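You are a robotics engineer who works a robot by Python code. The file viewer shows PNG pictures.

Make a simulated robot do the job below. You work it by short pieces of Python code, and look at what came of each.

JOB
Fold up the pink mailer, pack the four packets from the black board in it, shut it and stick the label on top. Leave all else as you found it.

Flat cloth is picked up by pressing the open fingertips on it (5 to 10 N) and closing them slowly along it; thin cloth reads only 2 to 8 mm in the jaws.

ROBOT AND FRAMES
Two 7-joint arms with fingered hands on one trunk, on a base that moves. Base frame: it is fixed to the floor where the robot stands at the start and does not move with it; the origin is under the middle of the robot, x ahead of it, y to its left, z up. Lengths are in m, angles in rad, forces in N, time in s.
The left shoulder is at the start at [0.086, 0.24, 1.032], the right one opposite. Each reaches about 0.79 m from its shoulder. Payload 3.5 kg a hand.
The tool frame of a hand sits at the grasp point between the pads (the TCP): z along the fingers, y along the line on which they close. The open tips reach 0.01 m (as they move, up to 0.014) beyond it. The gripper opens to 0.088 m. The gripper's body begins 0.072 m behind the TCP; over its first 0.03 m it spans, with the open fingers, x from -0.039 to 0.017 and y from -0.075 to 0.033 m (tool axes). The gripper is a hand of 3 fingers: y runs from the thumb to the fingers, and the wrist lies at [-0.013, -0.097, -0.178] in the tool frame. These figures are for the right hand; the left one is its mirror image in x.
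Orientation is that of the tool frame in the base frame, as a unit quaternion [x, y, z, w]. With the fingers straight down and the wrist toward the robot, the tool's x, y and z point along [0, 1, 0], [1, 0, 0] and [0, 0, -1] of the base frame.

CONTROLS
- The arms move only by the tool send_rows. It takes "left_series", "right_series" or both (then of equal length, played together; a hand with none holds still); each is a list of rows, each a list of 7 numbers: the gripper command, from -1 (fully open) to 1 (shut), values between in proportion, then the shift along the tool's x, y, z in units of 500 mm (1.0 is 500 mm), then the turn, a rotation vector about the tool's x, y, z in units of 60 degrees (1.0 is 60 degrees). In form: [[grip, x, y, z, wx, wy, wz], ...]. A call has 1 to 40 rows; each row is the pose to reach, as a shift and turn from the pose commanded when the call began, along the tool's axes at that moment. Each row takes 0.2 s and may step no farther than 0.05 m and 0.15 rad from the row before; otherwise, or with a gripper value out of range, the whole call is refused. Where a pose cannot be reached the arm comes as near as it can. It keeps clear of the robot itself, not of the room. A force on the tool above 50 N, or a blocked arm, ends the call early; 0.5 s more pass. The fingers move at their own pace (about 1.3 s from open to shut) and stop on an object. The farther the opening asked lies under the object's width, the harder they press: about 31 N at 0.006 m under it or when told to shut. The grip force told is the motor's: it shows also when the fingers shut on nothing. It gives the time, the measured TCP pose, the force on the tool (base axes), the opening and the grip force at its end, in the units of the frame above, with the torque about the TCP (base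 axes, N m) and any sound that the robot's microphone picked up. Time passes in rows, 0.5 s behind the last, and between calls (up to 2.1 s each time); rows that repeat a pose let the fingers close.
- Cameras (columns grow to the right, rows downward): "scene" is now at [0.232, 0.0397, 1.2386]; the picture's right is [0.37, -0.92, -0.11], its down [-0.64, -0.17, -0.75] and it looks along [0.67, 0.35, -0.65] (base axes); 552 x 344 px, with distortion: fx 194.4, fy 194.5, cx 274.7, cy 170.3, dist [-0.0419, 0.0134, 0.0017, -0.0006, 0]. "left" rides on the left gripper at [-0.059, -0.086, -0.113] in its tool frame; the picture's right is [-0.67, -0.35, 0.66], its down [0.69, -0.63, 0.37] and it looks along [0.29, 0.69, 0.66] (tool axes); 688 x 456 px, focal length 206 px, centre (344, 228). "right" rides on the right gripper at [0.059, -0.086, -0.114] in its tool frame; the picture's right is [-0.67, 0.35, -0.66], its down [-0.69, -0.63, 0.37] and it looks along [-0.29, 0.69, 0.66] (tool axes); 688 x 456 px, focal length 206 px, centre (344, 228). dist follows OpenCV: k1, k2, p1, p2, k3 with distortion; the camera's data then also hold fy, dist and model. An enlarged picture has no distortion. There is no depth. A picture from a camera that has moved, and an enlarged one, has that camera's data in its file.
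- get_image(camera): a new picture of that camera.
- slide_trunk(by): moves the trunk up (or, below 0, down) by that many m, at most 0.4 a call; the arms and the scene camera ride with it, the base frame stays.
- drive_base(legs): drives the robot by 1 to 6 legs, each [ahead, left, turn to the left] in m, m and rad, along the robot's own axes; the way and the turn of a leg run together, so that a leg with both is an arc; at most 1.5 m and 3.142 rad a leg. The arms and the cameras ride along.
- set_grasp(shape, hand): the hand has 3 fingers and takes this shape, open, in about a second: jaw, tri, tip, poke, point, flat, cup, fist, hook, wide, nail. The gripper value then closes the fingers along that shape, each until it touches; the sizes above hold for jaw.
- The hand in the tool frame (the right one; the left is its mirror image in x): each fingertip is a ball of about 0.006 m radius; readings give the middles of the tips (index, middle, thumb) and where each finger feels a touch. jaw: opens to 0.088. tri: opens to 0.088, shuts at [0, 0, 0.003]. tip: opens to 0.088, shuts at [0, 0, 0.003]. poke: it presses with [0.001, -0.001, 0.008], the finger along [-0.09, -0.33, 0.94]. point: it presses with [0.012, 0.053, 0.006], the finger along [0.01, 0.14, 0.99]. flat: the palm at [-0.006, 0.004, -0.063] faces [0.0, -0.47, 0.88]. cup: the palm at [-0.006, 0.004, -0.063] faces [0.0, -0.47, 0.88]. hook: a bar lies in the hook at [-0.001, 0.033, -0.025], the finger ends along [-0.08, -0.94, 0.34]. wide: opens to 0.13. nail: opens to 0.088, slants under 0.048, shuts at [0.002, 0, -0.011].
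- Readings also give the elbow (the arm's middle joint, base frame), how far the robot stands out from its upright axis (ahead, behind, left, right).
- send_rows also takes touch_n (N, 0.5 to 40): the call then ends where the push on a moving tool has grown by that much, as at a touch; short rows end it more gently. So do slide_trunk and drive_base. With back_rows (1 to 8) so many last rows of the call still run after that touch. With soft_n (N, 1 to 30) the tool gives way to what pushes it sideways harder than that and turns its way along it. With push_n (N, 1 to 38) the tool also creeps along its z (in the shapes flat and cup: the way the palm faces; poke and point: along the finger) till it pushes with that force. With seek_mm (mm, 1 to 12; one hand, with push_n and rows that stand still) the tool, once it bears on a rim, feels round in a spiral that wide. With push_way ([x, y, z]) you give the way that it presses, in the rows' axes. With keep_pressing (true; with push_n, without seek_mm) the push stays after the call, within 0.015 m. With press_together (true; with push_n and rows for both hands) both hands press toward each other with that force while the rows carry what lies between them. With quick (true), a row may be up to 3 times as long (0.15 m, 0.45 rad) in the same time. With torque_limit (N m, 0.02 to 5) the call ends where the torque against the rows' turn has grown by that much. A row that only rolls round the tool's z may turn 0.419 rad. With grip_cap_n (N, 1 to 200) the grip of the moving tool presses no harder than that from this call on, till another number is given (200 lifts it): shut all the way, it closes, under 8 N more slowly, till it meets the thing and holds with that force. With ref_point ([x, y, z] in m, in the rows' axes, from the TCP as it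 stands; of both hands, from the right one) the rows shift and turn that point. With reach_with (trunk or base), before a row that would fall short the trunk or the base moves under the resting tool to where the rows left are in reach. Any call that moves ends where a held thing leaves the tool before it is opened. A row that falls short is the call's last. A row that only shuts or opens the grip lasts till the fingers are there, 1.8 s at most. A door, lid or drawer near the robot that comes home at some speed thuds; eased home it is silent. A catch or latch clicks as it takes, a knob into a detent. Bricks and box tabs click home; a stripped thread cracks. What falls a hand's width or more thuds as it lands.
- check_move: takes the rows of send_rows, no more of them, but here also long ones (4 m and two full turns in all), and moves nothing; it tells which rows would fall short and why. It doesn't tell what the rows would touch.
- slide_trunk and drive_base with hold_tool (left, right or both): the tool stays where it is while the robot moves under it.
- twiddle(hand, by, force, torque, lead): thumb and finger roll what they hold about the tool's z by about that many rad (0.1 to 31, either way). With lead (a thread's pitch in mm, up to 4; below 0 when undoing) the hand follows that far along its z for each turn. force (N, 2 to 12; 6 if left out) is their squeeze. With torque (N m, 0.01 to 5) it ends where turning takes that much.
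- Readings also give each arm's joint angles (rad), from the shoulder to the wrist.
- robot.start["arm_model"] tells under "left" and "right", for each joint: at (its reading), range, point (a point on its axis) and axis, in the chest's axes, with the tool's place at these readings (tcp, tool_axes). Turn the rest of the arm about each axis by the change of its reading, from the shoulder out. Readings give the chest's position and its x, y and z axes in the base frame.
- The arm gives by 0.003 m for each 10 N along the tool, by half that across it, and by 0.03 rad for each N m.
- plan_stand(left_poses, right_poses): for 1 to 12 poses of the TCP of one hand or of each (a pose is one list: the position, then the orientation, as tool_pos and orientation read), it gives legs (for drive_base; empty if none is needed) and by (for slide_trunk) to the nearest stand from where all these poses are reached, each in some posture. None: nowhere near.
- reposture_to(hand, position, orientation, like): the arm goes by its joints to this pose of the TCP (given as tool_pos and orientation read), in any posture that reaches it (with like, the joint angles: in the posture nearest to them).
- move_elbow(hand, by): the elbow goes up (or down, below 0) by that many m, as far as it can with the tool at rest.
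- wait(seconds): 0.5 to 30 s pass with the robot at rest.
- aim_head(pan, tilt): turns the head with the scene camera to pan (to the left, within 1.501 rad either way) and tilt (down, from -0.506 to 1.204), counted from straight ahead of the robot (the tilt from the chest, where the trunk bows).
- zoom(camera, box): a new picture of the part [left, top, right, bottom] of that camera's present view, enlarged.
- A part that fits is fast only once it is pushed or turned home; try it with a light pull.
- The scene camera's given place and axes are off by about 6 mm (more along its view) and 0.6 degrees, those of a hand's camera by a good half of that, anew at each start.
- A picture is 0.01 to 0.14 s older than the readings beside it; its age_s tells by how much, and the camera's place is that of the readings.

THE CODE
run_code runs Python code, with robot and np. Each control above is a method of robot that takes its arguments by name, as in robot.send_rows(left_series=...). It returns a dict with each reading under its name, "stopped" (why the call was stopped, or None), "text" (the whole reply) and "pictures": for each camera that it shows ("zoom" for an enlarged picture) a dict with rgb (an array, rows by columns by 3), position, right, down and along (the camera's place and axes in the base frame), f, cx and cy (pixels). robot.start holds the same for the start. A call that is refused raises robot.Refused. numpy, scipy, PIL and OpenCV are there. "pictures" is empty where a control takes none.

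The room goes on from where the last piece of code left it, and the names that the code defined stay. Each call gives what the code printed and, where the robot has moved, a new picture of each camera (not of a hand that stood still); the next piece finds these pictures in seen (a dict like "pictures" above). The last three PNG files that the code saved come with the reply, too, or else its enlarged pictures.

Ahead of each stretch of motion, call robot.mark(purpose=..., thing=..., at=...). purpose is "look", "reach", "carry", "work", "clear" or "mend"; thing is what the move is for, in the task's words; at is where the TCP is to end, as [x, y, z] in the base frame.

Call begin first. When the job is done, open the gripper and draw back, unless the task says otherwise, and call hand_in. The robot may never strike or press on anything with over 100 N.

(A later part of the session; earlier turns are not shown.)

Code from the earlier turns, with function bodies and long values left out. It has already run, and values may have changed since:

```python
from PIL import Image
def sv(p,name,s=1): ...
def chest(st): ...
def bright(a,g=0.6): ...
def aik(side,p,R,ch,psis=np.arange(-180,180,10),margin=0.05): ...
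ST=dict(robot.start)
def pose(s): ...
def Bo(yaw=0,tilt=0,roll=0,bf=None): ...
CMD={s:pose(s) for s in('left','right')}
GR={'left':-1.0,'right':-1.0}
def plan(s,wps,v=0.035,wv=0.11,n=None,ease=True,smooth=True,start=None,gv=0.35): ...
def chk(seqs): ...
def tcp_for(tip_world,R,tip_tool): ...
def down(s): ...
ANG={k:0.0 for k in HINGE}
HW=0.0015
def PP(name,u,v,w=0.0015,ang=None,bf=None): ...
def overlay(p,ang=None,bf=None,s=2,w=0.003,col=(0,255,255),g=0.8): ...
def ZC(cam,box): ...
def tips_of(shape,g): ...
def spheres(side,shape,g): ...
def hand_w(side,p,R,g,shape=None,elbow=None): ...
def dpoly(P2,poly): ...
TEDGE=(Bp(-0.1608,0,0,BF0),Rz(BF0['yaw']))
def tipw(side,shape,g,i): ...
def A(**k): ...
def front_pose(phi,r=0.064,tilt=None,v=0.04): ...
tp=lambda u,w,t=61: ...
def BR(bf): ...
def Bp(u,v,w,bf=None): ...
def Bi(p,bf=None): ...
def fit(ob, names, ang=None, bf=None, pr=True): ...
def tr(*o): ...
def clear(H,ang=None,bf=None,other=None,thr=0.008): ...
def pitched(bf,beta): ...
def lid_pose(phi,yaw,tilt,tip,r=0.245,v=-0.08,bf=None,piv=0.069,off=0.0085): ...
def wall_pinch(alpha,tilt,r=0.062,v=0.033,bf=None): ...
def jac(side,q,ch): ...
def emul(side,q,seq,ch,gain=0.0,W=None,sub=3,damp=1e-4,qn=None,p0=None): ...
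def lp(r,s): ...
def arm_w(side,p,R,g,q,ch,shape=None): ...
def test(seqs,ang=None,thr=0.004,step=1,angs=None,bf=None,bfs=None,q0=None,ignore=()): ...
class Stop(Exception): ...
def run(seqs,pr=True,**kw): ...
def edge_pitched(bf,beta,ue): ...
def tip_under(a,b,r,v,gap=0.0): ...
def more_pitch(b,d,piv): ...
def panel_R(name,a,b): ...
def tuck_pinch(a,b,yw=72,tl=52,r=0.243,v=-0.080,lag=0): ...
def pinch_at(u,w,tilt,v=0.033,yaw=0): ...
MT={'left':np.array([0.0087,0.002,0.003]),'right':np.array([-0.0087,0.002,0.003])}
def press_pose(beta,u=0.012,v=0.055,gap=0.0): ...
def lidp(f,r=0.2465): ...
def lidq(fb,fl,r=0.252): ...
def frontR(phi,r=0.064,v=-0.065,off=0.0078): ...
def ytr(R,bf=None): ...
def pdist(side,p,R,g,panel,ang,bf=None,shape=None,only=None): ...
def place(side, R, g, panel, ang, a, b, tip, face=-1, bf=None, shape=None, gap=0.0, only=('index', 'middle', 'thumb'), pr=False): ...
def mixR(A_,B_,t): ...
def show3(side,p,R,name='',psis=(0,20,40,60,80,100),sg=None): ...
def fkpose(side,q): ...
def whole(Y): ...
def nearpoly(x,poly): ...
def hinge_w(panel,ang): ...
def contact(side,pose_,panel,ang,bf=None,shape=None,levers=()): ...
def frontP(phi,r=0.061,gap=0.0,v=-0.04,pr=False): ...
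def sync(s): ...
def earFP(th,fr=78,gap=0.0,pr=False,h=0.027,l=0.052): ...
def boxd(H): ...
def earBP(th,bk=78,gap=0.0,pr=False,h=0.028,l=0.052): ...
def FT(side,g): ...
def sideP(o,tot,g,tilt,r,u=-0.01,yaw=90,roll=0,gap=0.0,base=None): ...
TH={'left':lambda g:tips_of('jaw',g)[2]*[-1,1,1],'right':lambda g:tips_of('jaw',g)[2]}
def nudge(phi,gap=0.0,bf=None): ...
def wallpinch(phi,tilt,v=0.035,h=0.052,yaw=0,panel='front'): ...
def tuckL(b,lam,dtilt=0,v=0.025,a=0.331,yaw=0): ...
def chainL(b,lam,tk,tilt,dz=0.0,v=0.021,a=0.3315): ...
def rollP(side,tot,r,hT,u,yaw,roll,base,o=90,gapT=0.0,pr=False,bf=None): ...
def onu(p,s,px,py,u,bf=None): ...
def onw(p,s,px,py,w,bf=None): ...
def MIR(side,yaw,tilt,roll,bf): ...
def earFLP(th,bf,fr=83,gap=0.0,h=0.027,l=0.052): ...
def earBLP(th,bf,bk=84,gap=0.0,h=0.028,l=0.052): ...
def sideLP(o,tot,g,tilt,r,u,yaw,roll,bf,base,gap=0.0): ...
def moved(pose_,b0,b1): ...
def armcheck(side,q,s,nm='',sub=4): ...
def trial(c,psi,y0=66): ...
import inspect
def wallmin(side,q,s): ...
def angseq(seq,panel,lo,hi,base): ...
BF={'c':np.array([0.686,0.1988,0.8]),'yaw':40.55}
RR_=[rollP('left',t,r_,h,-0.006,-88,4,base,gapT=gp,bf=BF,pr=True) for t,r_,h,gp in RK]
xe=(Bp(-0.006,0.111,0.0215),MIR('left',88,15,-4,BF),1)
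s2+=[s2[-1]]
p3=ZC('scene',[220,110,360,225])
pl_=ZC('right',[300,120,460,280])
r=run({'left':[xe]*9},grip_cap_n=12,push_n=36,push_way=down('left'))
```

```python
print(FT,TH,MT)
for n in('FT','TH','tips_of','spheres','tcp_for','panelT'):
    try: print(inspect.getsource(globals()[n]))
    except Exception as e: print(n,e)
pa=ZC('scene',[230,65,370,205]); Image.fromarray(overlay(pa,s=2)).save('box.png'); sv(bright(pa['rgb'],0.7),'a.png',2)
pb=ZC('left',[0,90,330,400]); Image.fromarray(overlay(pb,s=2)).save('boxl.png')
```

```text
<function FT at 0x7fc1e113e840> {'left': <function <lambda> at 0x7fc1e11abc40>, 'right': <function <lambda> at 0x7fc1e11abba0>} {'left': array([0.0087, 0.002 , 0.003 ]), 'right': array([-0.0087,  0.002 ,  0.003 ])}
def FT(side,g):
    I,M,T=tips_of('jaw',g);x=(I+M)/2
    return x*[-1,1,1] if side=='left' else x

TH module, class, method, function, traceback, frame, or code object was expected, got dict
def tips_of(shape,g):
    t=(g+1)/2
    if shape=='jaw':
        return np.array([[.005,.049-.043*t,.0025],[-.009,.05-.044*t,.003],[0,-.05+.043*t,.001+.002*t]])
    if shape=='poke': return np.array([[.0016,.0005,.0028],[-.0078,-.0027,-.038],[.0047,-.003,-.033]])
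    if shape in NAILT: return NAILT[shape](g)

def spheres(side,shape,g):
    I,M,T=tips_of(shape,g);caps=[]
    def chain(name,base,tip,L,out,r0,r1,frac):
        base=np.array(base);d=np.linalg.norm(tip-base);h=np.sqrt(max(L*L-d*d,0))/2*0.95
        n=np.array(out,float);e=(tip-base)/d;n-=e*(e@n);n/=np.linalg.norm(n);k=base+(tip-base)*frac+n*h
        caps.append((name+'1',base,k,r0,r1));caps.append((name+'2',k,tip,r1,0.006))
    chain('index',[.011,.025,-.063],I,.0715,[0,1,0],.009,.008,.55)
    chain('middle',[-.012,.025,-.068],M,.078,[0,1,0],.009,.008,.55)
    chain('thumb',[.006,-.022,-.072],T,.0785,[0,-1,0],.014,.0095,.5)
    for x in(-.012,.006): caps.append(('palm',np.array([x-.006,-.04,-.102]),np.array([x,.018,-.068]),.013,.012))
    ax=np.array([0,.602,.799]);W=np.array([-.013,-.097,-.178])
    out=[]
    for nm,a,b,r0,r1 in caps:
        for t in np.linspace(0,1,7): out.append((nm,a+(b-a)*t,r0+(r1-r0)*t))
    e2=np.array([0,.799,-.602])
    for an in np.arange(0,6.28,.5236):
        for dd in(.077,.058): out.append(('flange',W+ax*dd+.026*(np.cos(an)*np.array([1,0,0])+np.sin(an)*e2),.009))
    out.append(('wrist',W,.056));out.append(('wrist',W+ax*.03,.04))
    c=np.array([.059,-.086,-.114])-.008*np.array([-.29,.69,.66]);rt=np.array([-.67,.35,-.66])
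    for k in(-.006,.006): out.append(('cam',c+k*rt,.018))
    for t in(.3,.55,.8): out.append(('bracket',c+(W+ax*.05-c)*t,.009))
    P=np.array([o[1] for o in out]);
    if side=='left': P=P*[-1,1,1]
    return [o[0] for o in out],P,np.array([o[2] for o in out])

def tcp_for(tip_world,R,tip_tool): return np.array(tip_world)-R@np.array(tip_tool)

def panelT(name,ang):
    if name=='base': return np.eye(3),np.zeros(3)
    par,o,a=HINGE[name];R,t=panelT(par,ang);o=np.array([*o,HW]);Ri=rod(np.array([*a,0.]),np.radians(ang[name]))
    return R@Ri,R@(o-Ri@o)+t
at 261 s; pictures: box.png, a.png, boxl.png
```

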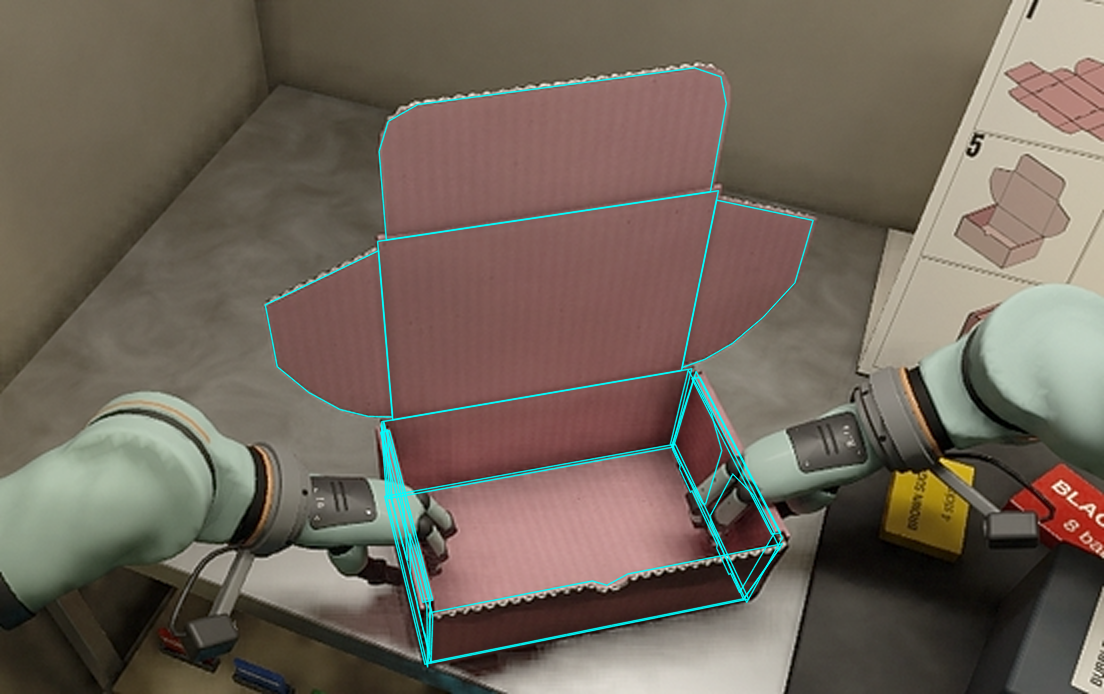

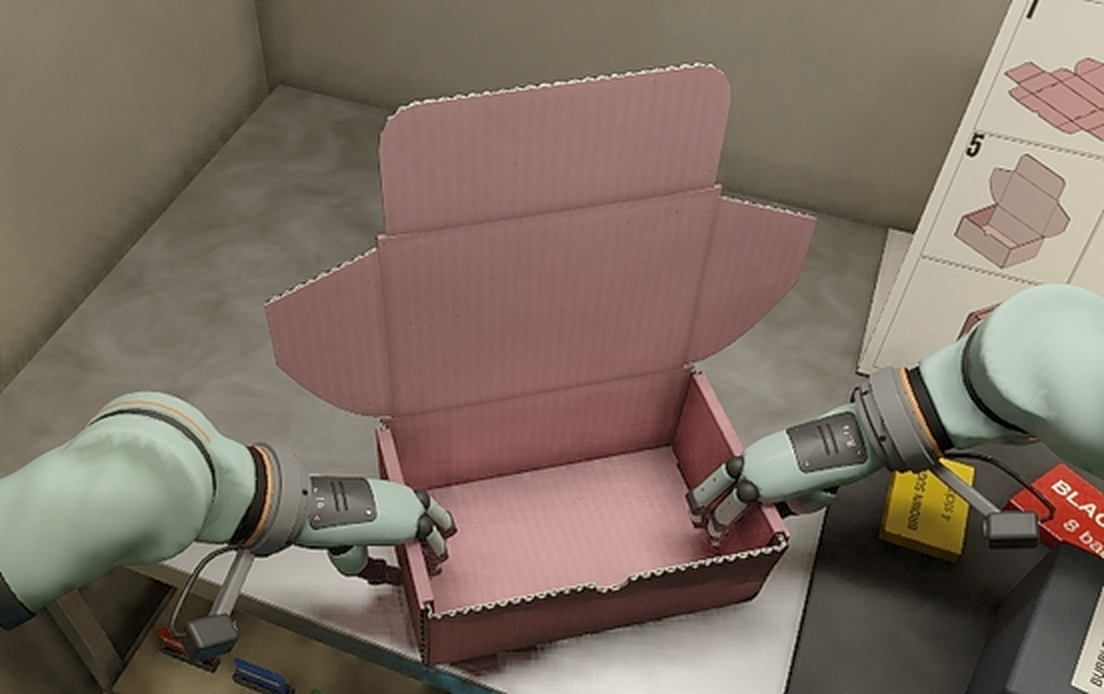

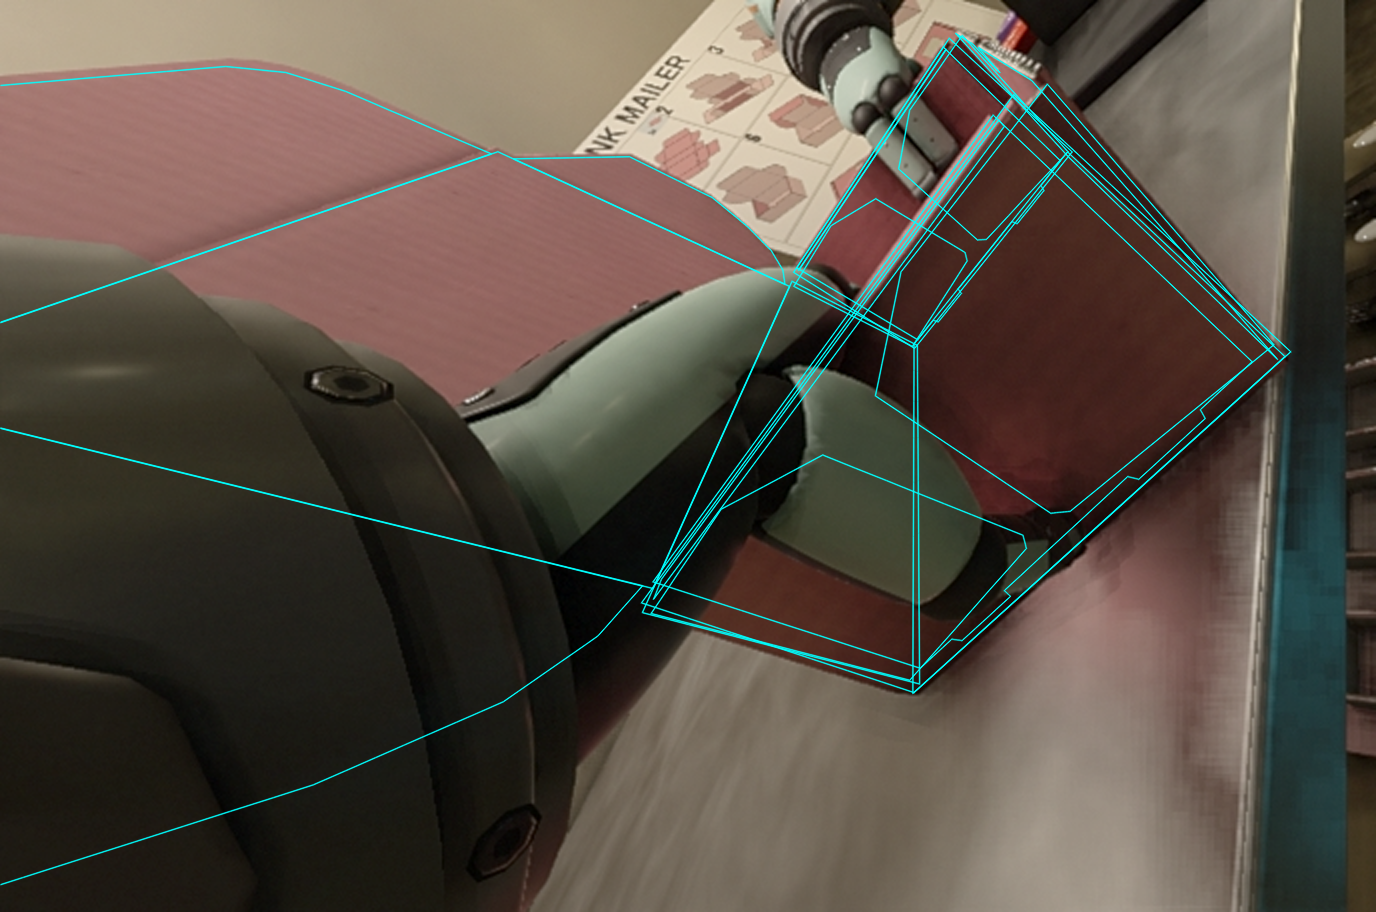

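```python
def lidframe(side,an,bf=None):
    sg=1 if side=='left' else -1
    o0=PP('lid',0.2,0,HW,an,bf);a=(PP('lid',0.21,0,HW,an,bf)-o0)/0.01;o=(PP('lid',0.2,sg*0.01,HW,an,bf)-o0)/0.01;n=(PP('lid',0.2,0,HW-0.01,an,bf)-o0)/0.01
    return a,o,n
def dustR(side,gam,beta,an,bf=None):
    a,o,n=lidframe(side,an,bf);c,s=np.cos(np.radians(gam)),np.sin(np.radians(gam))
    y=n*c-o*s;z=(-o*c-n*s)*np.cos(np.radians(beta))-a*np.sin(np.radians(beta));return np.c_[np.cross(y,z),y,z]
def dustPush(side,th,gam,beta,g,d,s,sw,gap=0.0,base=None,bf=None):
    base=base or ANG;k='dust'+side[0].upper();sg=1 if side=='left' else -1
    an=dict(base);an.update({k:th,'back':base['back']+6*min(sw*1.3,1),'lid':base['lid']+12*sw})
    R=dustR(side,gam,beta,base,bf)
    return place(side,R,g,k,an,0.1465+s,sg*(0.102+d),tips_of('jaw',g)[2],gap=gap,only=('thumb',),bf=bf),an
def dustPinch(side,th,beta,dT,dF,s,gapF=0.0,base=None,bf=None,pr=False):
    base=base or ANG;k='dust'+side[0].upper();sg=1 if side=='left' else -1
    an=dict(base);an[k]=th
    T=PP(k,0.1465+s,sg*(0.102+dT),-0.006,an,bf);F=PP('lid',0.1465+s,sg*(0.102-dF),-0.006-gapF,an,bf)
    a,o,n=lidframe(side,an,bf);d=F-T;sp=np.linalg.norm(d);gam=np.degrees(np.arctan2(-d@o,d@n))
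    g=float(np.clip(1-2*(sp-0.013)/0.083,-1,1));R=dustR(side,gam,beta,an,bf)
    I,M,Th=tips_of('jaw',g);mid=np.array([0,((I[1]+M[1])/2+Th[1])/2,0.003])
    if pr: print(th,'spacing',round(sp,4),'gam',round(gam,1),'g',round(g,2))
    return (tcp_for((F+T)/2,R,mid),R,g),an
beta=25;s_=0.06
PK=[(0,0,-1,0.048,0),(5,2,-1,0.048,0.8),(20,6,-1,0.048,0.95),(40,12,-1,0.048,0.85),(60,18,-0.9,0.048,0.6),(80,24,-0.7,0.047,0.25)]
KD=[dustPush('left',th,gam,beta,g,d,s_,sw) for th,gam,g,d,sw in PK]
KD+=[dustPinch('left',th,beta,0.046,dF,s_,gp,pr=True) for th,dF,gp in[(100,0.022,0.004),(120,0.03,0),(140,0.036,0),(152,0.039,0),(162,0.04,0)]]
for x,an in KD: print(round(an['dustL']),Bi(x[0]).round(3),contact('left',x,'dustL',an,levers=('dustL','lid')),clear(hand_w('left',*x),an,thr=0.008))
for i in(0,5,6,10): show3('left',KD[i][0][0],KD[i][0][1],str(i),psis=(20,40,60,80),sg=-1)
```

```text
100 spacing 0.0619 gam 20.2 g -0.18
120 spacing 0.0528 gam 14.8 g 0.04
140 spacing 0.0432 gam 7.4 g 0.27
152 spacing 0.0358 gam 3.1 g 0.45
162 spacing 0.0289 gam -2.8 g 0.62
0 [0.142 0.151 0.13 ] thumb2[6] at [0.206 0.15 ] N [-0.99  0.    0.14] levers [0.048, 0.06] {'thumb2-dustL': 0}
5 [0.113 0.15  0.132] thumb2[6] at [0.206 0.15 ] N [-0.99 -0.09 -0.13] levers [0.048, 0.06] {'thumb2-dustL': 0}
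20 [0.099 0.145 0.13 ] thumb2[6] at [0.206 0.15 ] N [-0.93 -0.34 -0.15] levers [0.048, 0.056] {'thumb2-dustL': 0}
40 [0.084 0.134 0.128] thumb2[6] at [0.206 0.15 ] N [-0.76 -0.64 -0.11] levers [0.048, 0.046] {'thumb2-dustL': 0}
60 [0.074 0.118 0.13 ] thumb2[6] at [0.207 0.15 ] N [-0.5  -0.87 -0.03] levers [0.048, 0.03] {'thumb2-dustL': 0}
80 [0.072 0.101 0.136] thumb2[6] at [0.207 0.149] N [-0.17 -0.98  0.01] levers [0.047, 0.01] {'thumb2-dustL': 0}
100 [0.069 0.093 0.142] thumb2[6] at [0.207 0.148] N [ 0.17 -0.98 -0.02] levers [0.046, -0.011] {'index2-lid': 4, 'middle2-lid': 7, 'thumb2-dustL': 1}
120 [0.068 0.081 0.142] thumb2[6] at [0.207 0.148] N [ 0.5  -0.87 -0.07] levers [0.046, -0.03] {'index2-lid': 0, 'middle2-lid': 2, 'thumb2-dustL': 1}
140 [0.072 0.071 0.141] thumb2[6] at [0.207 0.148] N [ 0.76 -0.64 -0.11] levers [0.046, -0.046] {'index2-lid': 0, 'middle2-lid': 1, 'thumb2-dustL': 1}
152 [0.076 0.067 0.141] thumb2[6] at [0.207 0.148] N [ 0.87 -0.47 -0.12] levers [0.046, -0.053] {'index2-lid': 0, 'middle2-lid': 1, 'thumb2-dustL': 1}
162 [0.079 0.064 0.14 ] thumb2[6] at [0.207 0.148] N [ 0.94 -0.31 -0.13] levers [0.046, -0.057] {'index2-lid': 0, 'middle2-lid': 0, 'thumb2-dustL': 0}
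0
    20 [ 0.59  0.28 -0.09  1.55  1.14 -1.1   1.22] elbow [0.26 0.41 0.92]
    40 [ 0.65  0.52 -0.36  1.55  1.18 -0.86  1.36] elbow [0.24 0.46 0.95]
    60 [ 0.77  0.73 -0.65  1.55  1.16 -0.62  1.52] elbow [0.24 0.51 1.  ]
    80 [ 0.97  0.89 -1.    1.55  1.03 -0.37  1.8 ] elbow [0.24 0.54 1.05]
5
    20 [ 0.64  0.26 -0.14  1.48  1.58 -1.29  0.93] elbow [0.27 0.4  0.92]
    40 [ 0.7   0.48 -0.41  1.48  1.7  -1.    0.91] elbow [0.26 0.45 0.95]
    60 [ 0.83  0.67 -0.7   1.48  1.87 -0.72  0.83] elbow [0.26 0.5  1.  ]
    80 [ 1.02  0.82 -1.05  1.48  2.18 -0.45  0.61] elbow [0.27 0.52 1.05]
6
    20 [ 0.62  0.25 -0.16  1.56  1.46 -1.24  1.03] elbow [0.27 0.4  0.92]
    40 [ 0.69  0.48 -0.42  1.56  1.55 -0.96  1.05] elbow [0.26 0.45 0.95]
    60 [ 0.82  0.68 -0.72  1.56  1.66 -0.66  1.04] elbow [0.25 0.5  1.  ]
    80 [ 1.03  0.83 -1.06  1.56  1.85 -0.37  0.94] elbow [0.26 0.53 1.05]
10
    20 [ 0.57  0.19 -0.33  1.74  0.75 -1.09  1.63] elbow [0.26 0.37 0.91]
    40 [ 0.68  0.42 -0.57  1.74  0.72 -0.95  1.9 ] elbow [0.26 0.44 0.94]
    60 [ 0.85  0.62 -0.84  1.74  0.63 -0.81  2.22] elbow [0.27 0.49 0.99]
    80 [ 1.09  0.76 -1.16  1.74  0.47 -0.69  2.62] elbow [0.29 0.51 1.05]
at 261 s; pictures: none, as the robot has not moved
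```

```python
ch=chest(ST)
p0,R0=CMD['left'];pm=pose('left')[0];print(Bi(p0),Bi(pm))
x0=dustPush('left',0,0,beta,-1,0.048,s_,0,gap=0.007)[0];R1=x0[1]
s1=[(pm+[0,0,-0.007],R0,0.9),(pm+[0,0,0.004],R0,0.6)]
g_=GR['left'];GR['left']=0.6
s1+=plan('left',[(Bp(-0.007,0.11,0.06),R0,0.35),(Bp(-0.004,0.12,0.103),mixR(R0,R1,0.1),0.3),(Bp(0.045,0.19,0.125),mixR(R0,R1,0.55),-0.2),(Bp(0.122,0.196,0.13),mixR(R0,R1,0.93),-0.9),x0],start=s1[-1][:2],wv=0.125)
GR['left']=g_
for x in s1: print(Bi(x[0]).round(3),round(x[2],2),clear(hand_w('left',*x),ANG,thr=0.008))
armcheck('left',np.array(ST['left_joint angles']),s1)
pR,RR=CMD['right'];sR=[(pR,RR,1)]*(len(s1)-3)+plan('right',[(pR+[0,0,-0.0055],RR,1)],n=3)
chk({'left':s1,'right':sR});
```

```text
[-0.0078  0.1071 -0.0023] [-0.0073  0.1088  0.0159]
[-0.007  0.109  0.009] 0.9 {'index2-base': -1, 'middle2-base': 0, 'thumb2-base': -2, 'index1-outL': 1, 'index2-outL': 4, 'middle1-outL': -1, 'middle2-outL': 4, 'thumb2-outL': -3, 'palm-outL': -11, 'index1-stripL': -3, 'middle1-stripL': -7, 'palm-stripL': -13, 'index1-inL': -5, 'index2-inL': -2, 'middle1-inL': -7, 'middle2-inL': -2, 'thumb2-inL': 3, 'palm-inL': -11, 'index1-earFL': -1, 'index2-earFL': 2, 'middle1-earFL': 6, 'middle2-earFL': 5, 'thumb2-earFL': 2, 'palm-earFL': -6, 'middle1-earBL': 5, 'middle2-earBL': 3, 'palm-earBL': 2, 'index2-table': 2, 'middle2-table': 3, 'thumb2-table': -2}
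[-0.007  0.109  0.02 ] 0.6 {'index1-outL': 3, 'middle1-outL': 4, 'thumb2-outL': 4, 'palm-outL': -4, 'index1-stripL': -2, 'middle1-stripL': -2, 'palm-stripL': -4, 'index1-inL': -2, 'index2-inL': 5, 'middle1-inL': -2, 'middle2-inL': 4, 'palm-inL': -4, 'index1-earFL': 4, 'thumb2-earFL': 6, 'palm-earFL': 5, 'thumb2-table': 7}
[-0.007  0.109  0.032] 0.53 {'thumb2-outL': 5, 'index1-stripL': 3, 'middle1-stripL': 5, 'palm-stripL': 8, 'index1-inL': 3, 'index2-inL': 6, 'middle1-inL': 5, 'middle2-inL': 6, 'palm-inL': 8, 'thumb2-earFL': 8}
[-0.007  0.11   0.063] 0.35 {}
[-0.005  0.117  0.097] 0.31 {}
[-0.001  0.125  0.107] 0.25 {}
[0.005 0.134 0.112] 0.18 {}
[0.012 0.146 0.116] 0.11 {}
[0.02  0.157 0.119] 0.03 {}
[0.028 0.169 0.122] -0.04 {}
[0.037 0.18  0.123] -0.12 {'middle1-dustL': -1, 'middle2-dustL': -1}
[0.044 0.189 0.125] -0.19 {'index1-dustL': 5, 'index2-dustL': 5, 'middle2-dustL': 2}
[0.053 0.197 0.126] -0.31 {'index2-dustL': 0}
[0.066 0.203 0.127] -0.44 {}
[0.081 0.207 0.129] -0.56 {}
[0.097 0.207 0.129] -0.68 {}
[0.112 0.202 0.13 ] -0.81 {}
[0.126 0.192 0.13 ] -0.92 {}
[0.142 0.163 0.13 ] -0.98 {'thumb2-dustL': 1}
[0.149 0.151 0.129] -1.0 {'thumb2-dustL': 7}
    [ 0.68  0.64 -0.51  1.57  1.17 -0.72  1.43] elb [0.24 0.49 0.97] margin 0.63 4 wall (np.float64(0.015), 'forearm', 12) table 0.099 dq 0.17
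check: 20 every row is in reach
left fingertips at the last pose, as now bent (base frame): [[0.709, 0.414, 0.936], [0.705, 0.418, 0.924], [0.694, 0.405, 0.935]]
right fingertips at the last pose, as now bent (base frame): [[0.734, 0.102, 0.8], [0.743, 0.11, 0.802], [0.748, 0.094, 0.8]]
at 261 s; pictures: scene
```

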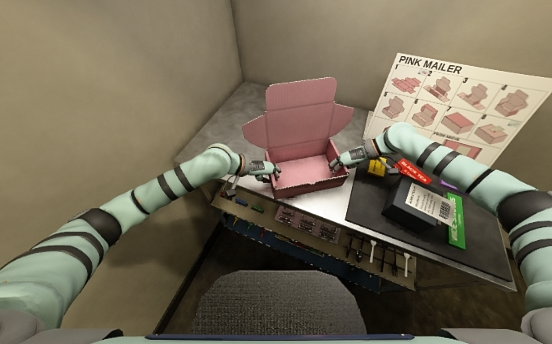

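```python
def mkpath(beta,m=(0.12,0.55,0.85,0.98),vo=0.196):
    x0=dustPush('left',0,0,beta,-0.9,0.048,s_,0,gap=0.008)[0];R1=x0[1]
    s1=[(pm+[0,0,-0.007],R0,0.9),(pm+[0,0,0.004],R0,0.6)]
    g_=GR['left'];GR['left']=0.6
    s1+=plan('left',[(Bp(-0.007,0.11,0.06),R0,0.4),(Bp(-0.004,0.12,0.103),mixR(R0,R1,m[0]),0.4),(Bp(0.03,vo-0.015,0.122),mixR(R0,R1,m[1]),0.4),(Bp(0.085,vo,0.128),mixR(R0,R1,m[2]),0.1),(Bp(0.138,vo-0.012,0.13),mixR(R0,R1,m[3]),-0.6),x0],start=s1[-1][:2],wv=0.125)
    GR['left']=g_;return s1
for beta in(25,35,45):
    s1=mkpath(beta);w={}
    for i,x in enumerate(s1[3:]):
        for k,d in clear(hand_w('left',*x),ANG,thr=0.01).items():
            if d<w.get(k,(99,))[0]: w[k]=(d,i+3)
    print(beta,len(s1),w);q=armcheck('left',np.array(ST['left_joint angles']),s1)
    KD=[dustPush('left',th,gam,beta,g,d,s_,sw) for th,gam,g,d,sw in PK]+[dustPinch('left',th,beta,0.046,dF,s_,gp) for th,dF,gp in[(100,0.022,0.004),(120,0.03,0),(140,0.036,0),(152,0.039,0),(162,0.04,0)]]
    print([ (round(an['dustL']),{k:v for k,v in clear(hand_w('left',*x),an,thr=0.006).items() if not k.endswith(('2-dustL','2-lid'))}) for x,an in KD])
    armcheck('left',q,plan('left',[k[0] for k in KD],start=s1[-1][:2]))
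```

```text
25 21 {'thumb2-outL': (9, 3), 'index2-inL': (8, 3), 'middle2-inL': (7, 3), 'index2-stripL': (9, 4), 'middle2-stripL': (7, 4), 'index2-dustL': (7, 14), 'thumb2-dustL': (8, 19)}
    [ 0.66  0.61 -0.46  1.57  1.17 -0.76  1.41] elb [0.24 0.48 0.97] margin 0.61 4 wall (np.float64(0.022), 'forearm', 11) table 0.099 dq 0.14
[(0, {}), (5, {}), (20, {}), (40, {}), (60, {}), (80, {}), (100, {}), (120, {}), (140, {}), (152, {}), (162, {})]
    [ 0.61  0.36 -0.5   1.78  0.72 -1.    1.83] elb [0.26 0.42 0.93] margin 0.73 4 wall (np.float64(0.06), 'forearm', 8) table 0.144 dq 0.28
35 20 {'thumb2-outL': (9, 3), 'index2-inL': (7, 3), 'middle2-inL': (7, 3), 'middle2-stripL': (9, 4), 'index2-dustL': (6, 14), 'thumb2-dustL': (8, 18)}
    [ 0.73  0.62 -0.49  1.59  1.14 -0.96  1.5 ] elb [0.26 0.49 0.98] margin 0.57 4 wall (np.float64(0.021), 'forearm', 11) table 0.099 dq 0.17
[(0, {}), (5, {}), (20, {}), (40, {}), (60, {}), (80, {}), (100, {}), (120, {}), (140, {}), (152, {'palm-lid': 6, 'palm-dustL': 6}), (162, {'palm-lid': 4, 'palm-dustL': 4})]
    [ 0.72  0.42 -0.57  1.78  0.79 -1.2   1.92] elb [0.28 0.44 0.95] margin 0.73 4 wall (np.float64(0.058), 'forearm', 8) table 0.171 dq 0.22
45 20 {'thumb2-outL': (9, 3), 'index2-inL': (8, 3), 'middle2-inL': (7, 3), 'index2-stripL': (10, 4), 'middle2-stripL': (8, 4), 'middle1-dustL': (10, 11), 'middle2-dustL': (10, 11), 'index1-dustL': (7, 13), 'index2-dustL': (6, 13), 'thumb2-dustL': (8, 18)}
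    [ 0.82  0.63 -0.54  1.59  1.14 -1.15  1.57] elb [0.27 0.5  1.  ] margin 0.53 4 wall (np.float64(0.021), 'forearm', 11) table 0.099 dq 0.19
[(0, {}), (5, {}), (20, {}), (40, {}), (60, {}), (80, {}), (100, {}), (120, {}), (140, {'index1-lid': 6, 'palm-lid': 1, 'index1-dustL': 6, 'palm-dustL': 1}), (152, {'palm-lid': -2, 'palm-dustL': -2}), (162, {'palm-lid': -3, 'palm-dustL': -3})]
    [ 0.84  0.45 -0.65  1.76  0.9  -1.39  1.99] elb [0.31 0.45 0.98] margin 0.75 4 wall (np.float64(0.054), 'forearm', 7) table 0.189 dq 0.19
at 261 s; pictures: none, as the robot has not moved
```

```python
beta=30;s1=mkpath(beta,vo=0.197)
sR=[(pR,RR,1)]*(len(s1)-3)+plan('right',[(pR+[0,0,-0.005],RR,1)],n=3)
robot.mark(purpose='reach',thing='left dust flap of the pink mailer',at=s1[-1][0].tolist())
r=run({'left':s1,'right':sR},grip_cap_n=200)
print(Bi(pose('left')[0]),Bi(CMD['left'][0]))
pa=ZC('scene',[215,65,365,205]); Image.fromarray(overlay(pa,s=2)).save('box.png')
pb=ZC('left',[250,80,688,456]); Image.fromarray(overlay(pb,s=2)).save('boxl.png')
```

```text
t 265.1 stopped: None
  left [0.6979, 0.4098, 0.934] F [0.4, -0.3, 0.2] M [0.01, 0.0, -0.01] w 0.079 0.1 elb [0.2491, 0.4932, 0.9721] q [0.69, 0.63, -0.47, 1.63, 1.14, -0.88, 1.5]
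  right [0.7425, 0.0991, 0.8191] F [2.3, -1.0, 33.1] M [-0.39, 0.29, -0.08] w 0.0048 31.1 elb [0.637, -0.2331, 1.0436] q [0.8, 0.97, -0.89, 1.41, 2.41, -1.19, -1.25]
  | right_touch: [[0.0053, 0.003, 0.0026], [-0.0068, 0.0053, 0.0013], [-0.002, -0.0052, 0.0023]]
  | left joints allow a turn about the tool's z of: [0.349, -1.92]
  | right joints allow a turn about the tool's z of: [0.698, -3.142]
  | stops so far: 1
  !! off left [-0.0021  0.0004  0.0043] 0.005
  !! off right [ 0.0019 -0.0016  0.0209] 0.01
[0.1462 0.1526 0.134 ] [0.1475 0.151  0.1297]
at 265 s; pictures: scene, left, box.png, boxl.png
```

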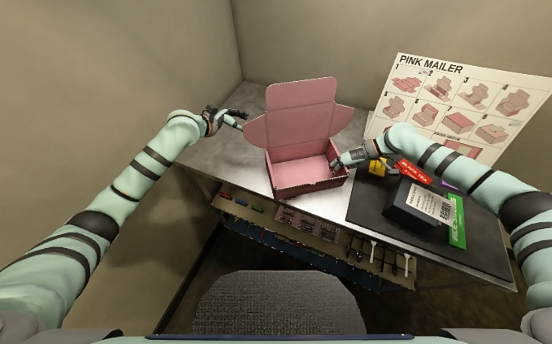

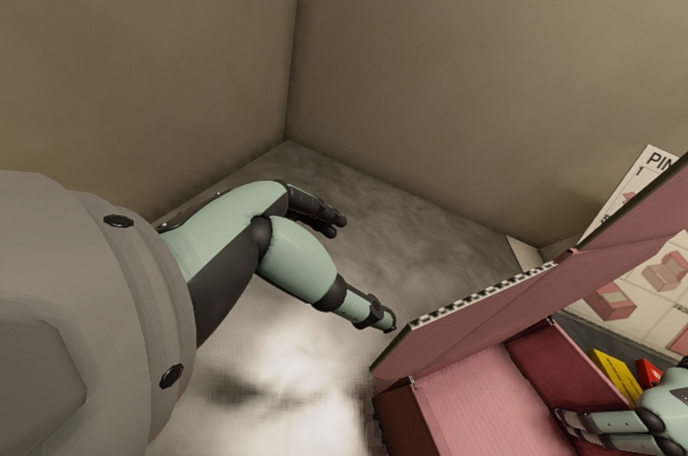

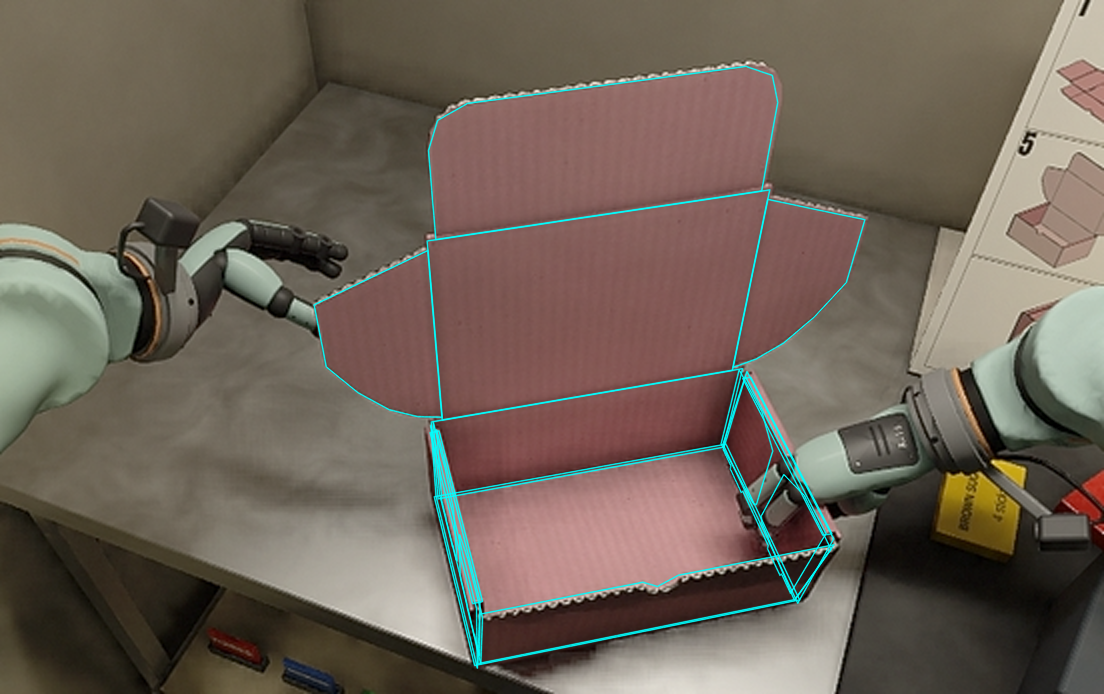

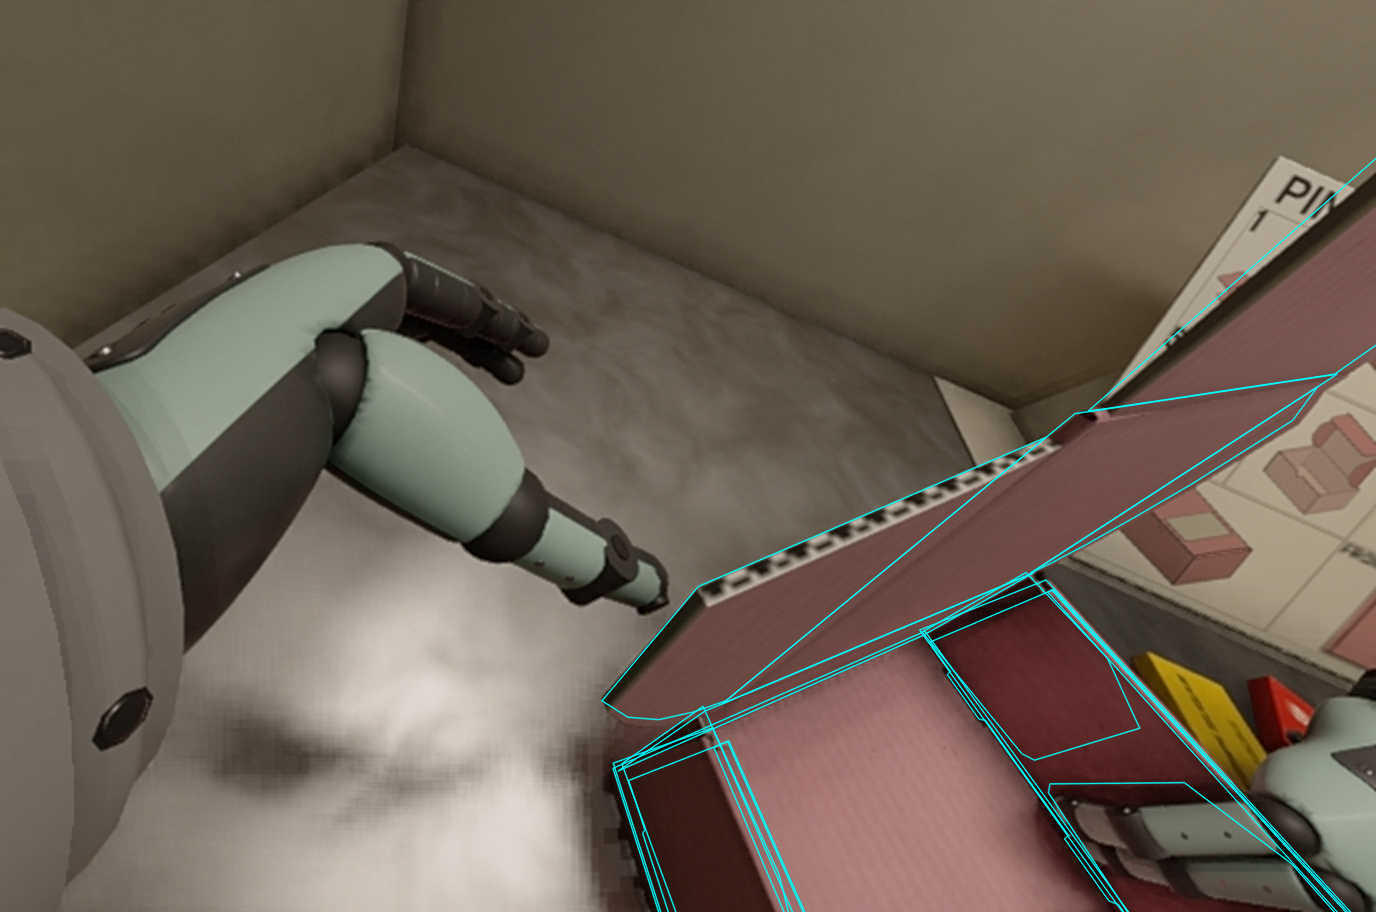

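```python
sync('left')
PK=[(0,0,-0.9,0.048,0),(5,2,-0.9,0.048,0.8),(20,6,-0.9,0.048,0.95),(40,12,-0.9,0.048,0.85),(60,18,-0.85,0.048,0.6),(80,22,-0.65,0.047,0.25)]
KD=[dustPush('left',th,gam,beta,g,d,s_,sw) for th,gam,g,d,sw in PK]
KP=[dustPinch('left',th,beta,0.046,dF,s_,gp) for th,dF,gp in[(100,0.022,0.004),(120,0.03,0),(140,0.036,0),(152,0.039,0),(162,0.04,0)]]
s2=plan('left',[k[0] for k in KD]+[KP[0][0]],v=0.014,wv=0.08,gv=0.25);print(len(s2))
robot.mark(purpose='work',thing='left dust flap of the pink mailer',at=s2[-1][0].tolist())
r=run({'left':s2})
ANG['dustL']=100
pa=ZC('scene',[215,65,365,205]); Image.fromarray(overlay(pa,s=2)).save('box.png')
pb=ZC('left',[250,80,688,456]); Image.fromarray(overlay(pb,s=2)).save('boxl.png')
```

```text
11
t 267.7 stopped: None
  left [0.679, 0.3161, 0.9428] F [1.7, 0.9, 0.3] M [0.04, -0.04, 0.04] w 0.046 0.2 elb [0.2636, 0.4958, 0.9781] q [0.74, 0.62, -0.59, 1.66, 1.48, -0.86, 1.18]
  right [0.739, 0.1013, 0.8181] F [-3.7, 2.0, 32.7] M [-0.27, 0.43, 0.03] w 0.0048 31.2 elb [0.6402, -0.2368, 1.0443] q [0.8, 0.97, -0.89, 1.4, 2.41, -1.2, -1.25]
  | left_touch: [-, -, [-0.003, -0.0325, 0.0091]]
  | right_touch: [[0.0051, 0.0041, 0.0032], [-0.007, 0.0064, 0.0027], [-0.0021, -0.0036, 0.0012]]
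  | left joints allow a turn about the tool's z of: [1.745, -2.094]
  | stops so far: 1
at 268 s; pictures: scene, left, box.png, boxl.png
```

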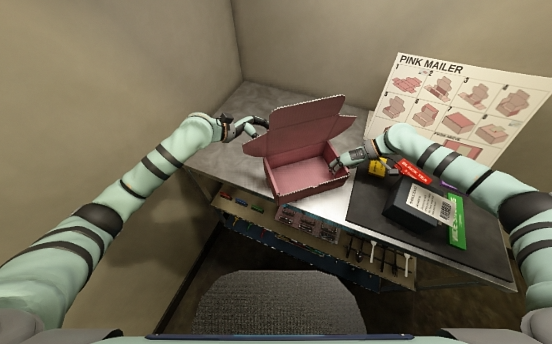

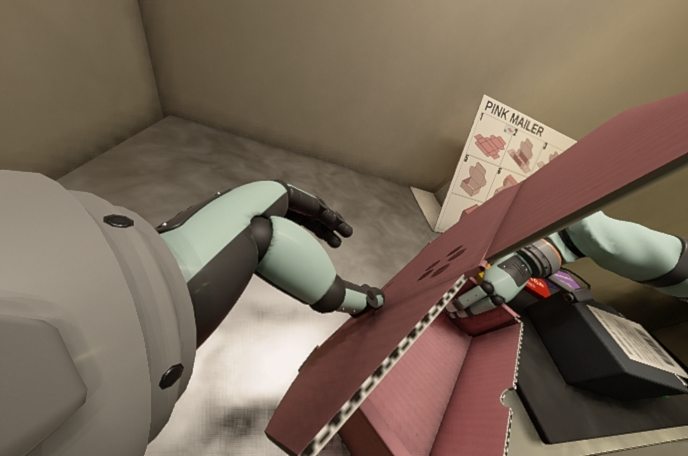

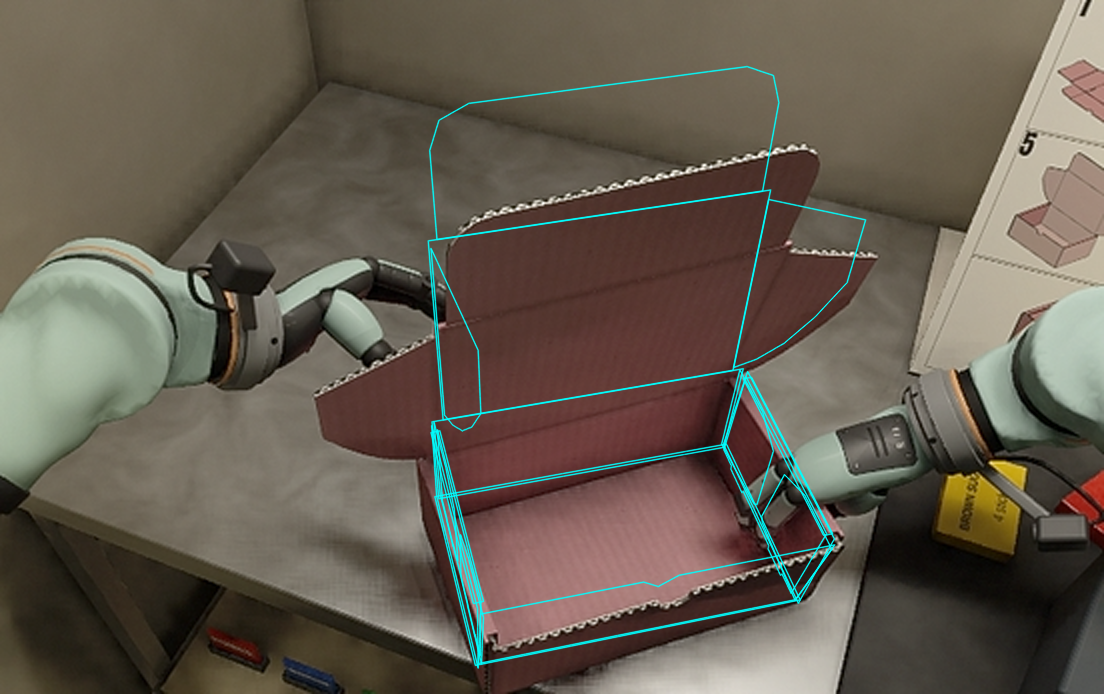

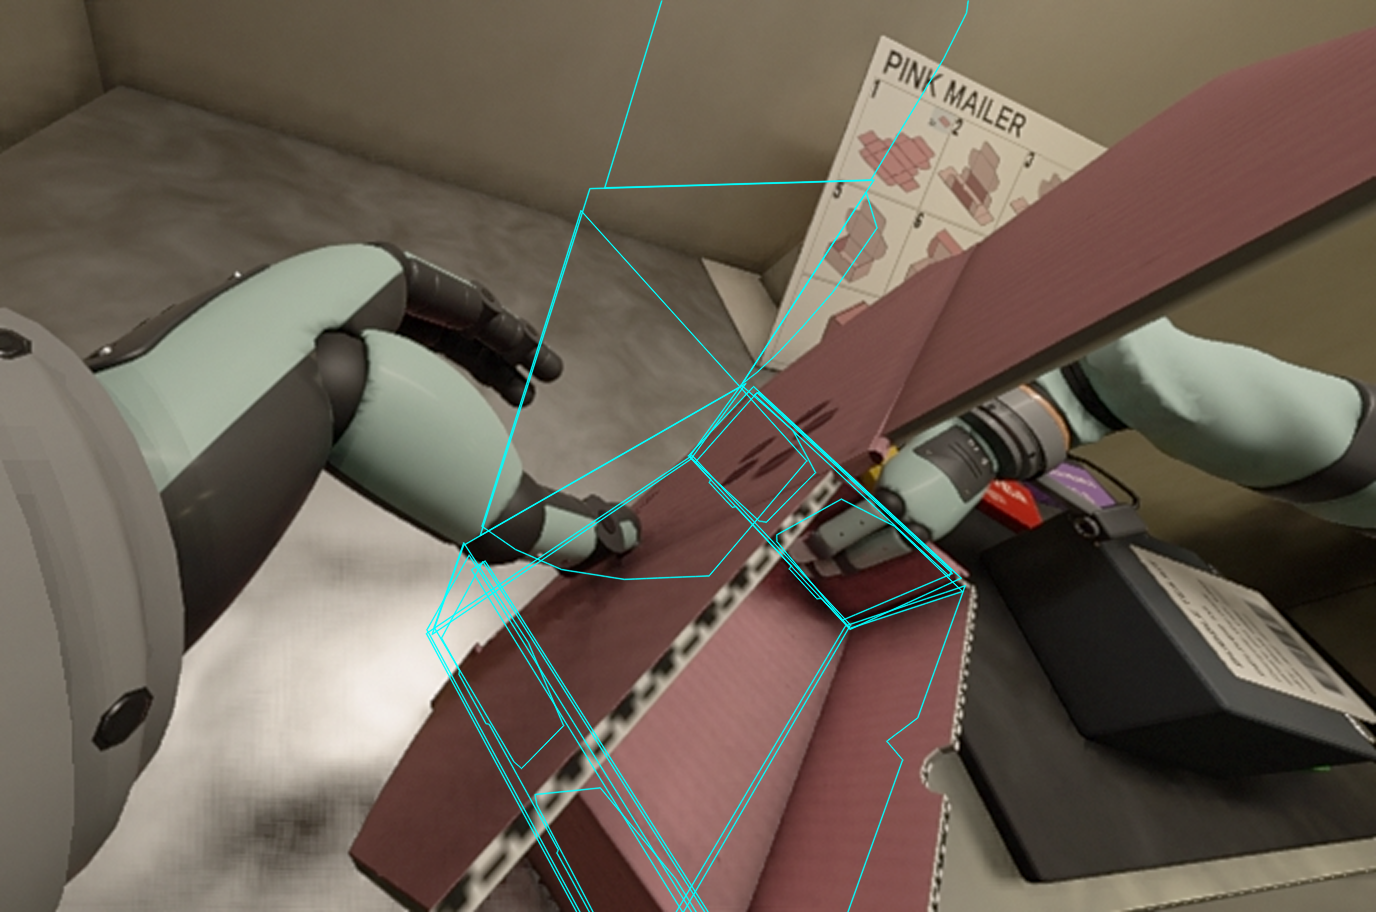

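```python
sv(bright(pa['rgb'],0.7),'a.png',2)
ANG['dustL']=0
base=A(back=88,lid=0,tuck=0)
def feas(side,x,psis=(20,30,40,50,60,70,80,90,100),an=None,bf=None):
    best=None
    for a,q,e in aik(side,x[0],x[1],ch,psis,margin=0.05):
        if q[5]>0: continue
        H=arm_w(side,*x,q,ch);n,P,r=H;b=boxd(H);T=(P-TEDGE[0])@TEDGE[1];wl=int(1000*(0.33-T[:,1]-r).min())
        sc=min(min(b.values()),wl)
        if best is None or sc>best[0]: best=(sc,a,q.round(1).tolist(),wl,b['dispenser'],b['card'])
    return best
def tuckP(side,an,v,tilt,yaw=0,a=0.3315,dz=0,bf=None):
    X=PP('tuck',a,v,HW,an,bf)+[0,0,dz];R=Bo(yaw,tilt,0,bf);return tcp_for(X,R,[0,0,0.003]),R,1
for c,psi in[((0.675,0.215),15),((0.68,0.215),22),((0.67,0.23),10),((0.68,0.2),28)]:
    b={'c':np.array([*c,0.8]),'yaw':psi};print(c,psi,'front-left corner on table by',round(float(((Bp(-0.07,0.113,0,b)-TEDGE[0])@TEDGE[1])[0]),3))
    print('  L tuck',feas('left',tuckP('left',base,-0.02,3,bf=b)))
    print('  R tuck',feas('right',tuckP('right',base,0.02,3,bf=b)))
    for sd in('right','left'):
        print('  dust0',sd,feas(sd,dustPush(sd,0,0,30,-0.9,0.075,0.08,0,base=base,bf=b)[0]))
        print('  dust90',sd,feas(sd,dustPinch(sd,100,30,0.046,0.022,0.08,base=base,bf=b)[0]))
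```

```text
(0.675, 0.215) 15 front-left corner on table by 0.023
  L tuck (217, 20, [1.4, -0.2, -0.2, 1.2, 0.7, -2.1, 1.2], 288, 328, 217)
  R tuck (246, 100, [1.8, 0.7, -1.4, 1.5, 1.7, -1.8, 2.0], 349, 298, 246)
  dust0 right (35, 50, [0.5, 0.8, -0.1, 1.6, 1.6, -0.9, 1.0], 584, 59, 35)
  dust90 right (98, 80, [0.8, 1.1, -0.7, 1.7, 2.2, -0.6, 0.5], 505, 98, 119)
  dust0 left (53, 20, [1.1, 0.3, -0.0, 0.7, 1.7, -1.3, 0.5], 53, 471, 394)
  dust90 left (113, 20, [1.0, 0.2, -0.1, 0.9, 1.9, -1.6, 0.5], 113, 382, 325)
(0.68, 0.215) 22 front-left corner on table by 0.016
  L tuck (223, 20, [1.4, -0.2, -0.2, 1.1, 0.7, -2.1, 1.3], 290, 330, 223)
  R tuck (245, 100, [1.8, 0.7, -1.4, 1.5, 1.6, -1.7, 1.9], 355, 297, 245)
  dust0 right (18, 40, [0.6, 0.7, -0.1, 1.4, 1.8, -1.1, 0.8], 559, 38, 18)
  dust90 right (81, 70, [0.8, 1.0, -0.6, 1.5, 2.3, -0.9, 0.5], 493, 97, 81)
  dust0 left (59, 20, [0.9, 0.3, -0.0, 1.1, 1.6, -1.3, 0.7], 59, 471, 415)
  dust90 left (118, 20, [0.9, 0.2, -0.1, 1.1, 1.8, -1.5, 0.7], 118, 384, 334)
(0.67, 0.23) 10 front-left corner on table by 0.028
  L tuck (226, 20, [1.4, -0.1, -0.2, 1.2, 0.8, -2.1, 1.1], 282, 336, 226)
  R tuck (248, 100, [1.8, 0.6, -1.4, 1.5, 1.7, -1.9, 2.1], 331, 298, 248)
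  dust0 right (55, 60, [0.4, 0.9, -0.2, 1.8, 1.4, -0.7, 1.2], 585, 75, 55)
  dust90 right (99, 80, [0.7, 1.1, -0.7, 1.8, 1.9, -0.5, 0.8], 497, 99, 143)
  dust0 left None
  dust90 left (97, 20, [1.2, 0.2, -0.1, 0.6, 2.0, -1.7, 0.4], 97, 392, 330)
(0.68, 0.2) 28 front-left corner on table by 0.006
  L tuck (221, 20, [1.4, -0.2, -0.2, 1.1, 0.6, -2.1, 1.4], 296, 323, 221)
  R tuck (244, 100, [1.8, 0.8, -1.4, 1.6, 1.6, -1.6, 1.7], 375, 298, 244)
  dust0 right (4, 20, [0.7, 0.5, 0.2, 1.2, 1.7, -1.5, 0.7], 551, 16, 4)
  dust90 right (56, 60, [0.8, 0.8, -0.5, 1.3, 2.3, -1.2, 0.5], 498, 80, 56)
  dust0 left (83, 20, [0.8, 0.3, -0.0, 1.4, 1.4, -1.2, 0.9], 83, 456, 419)
  dust90 left (140, 20, [0.8, 0.2, -0.1, 1.4, 1.7, -1.4, 0.8], 140, 368, 333)
at 268 s; pictures: a.png
```

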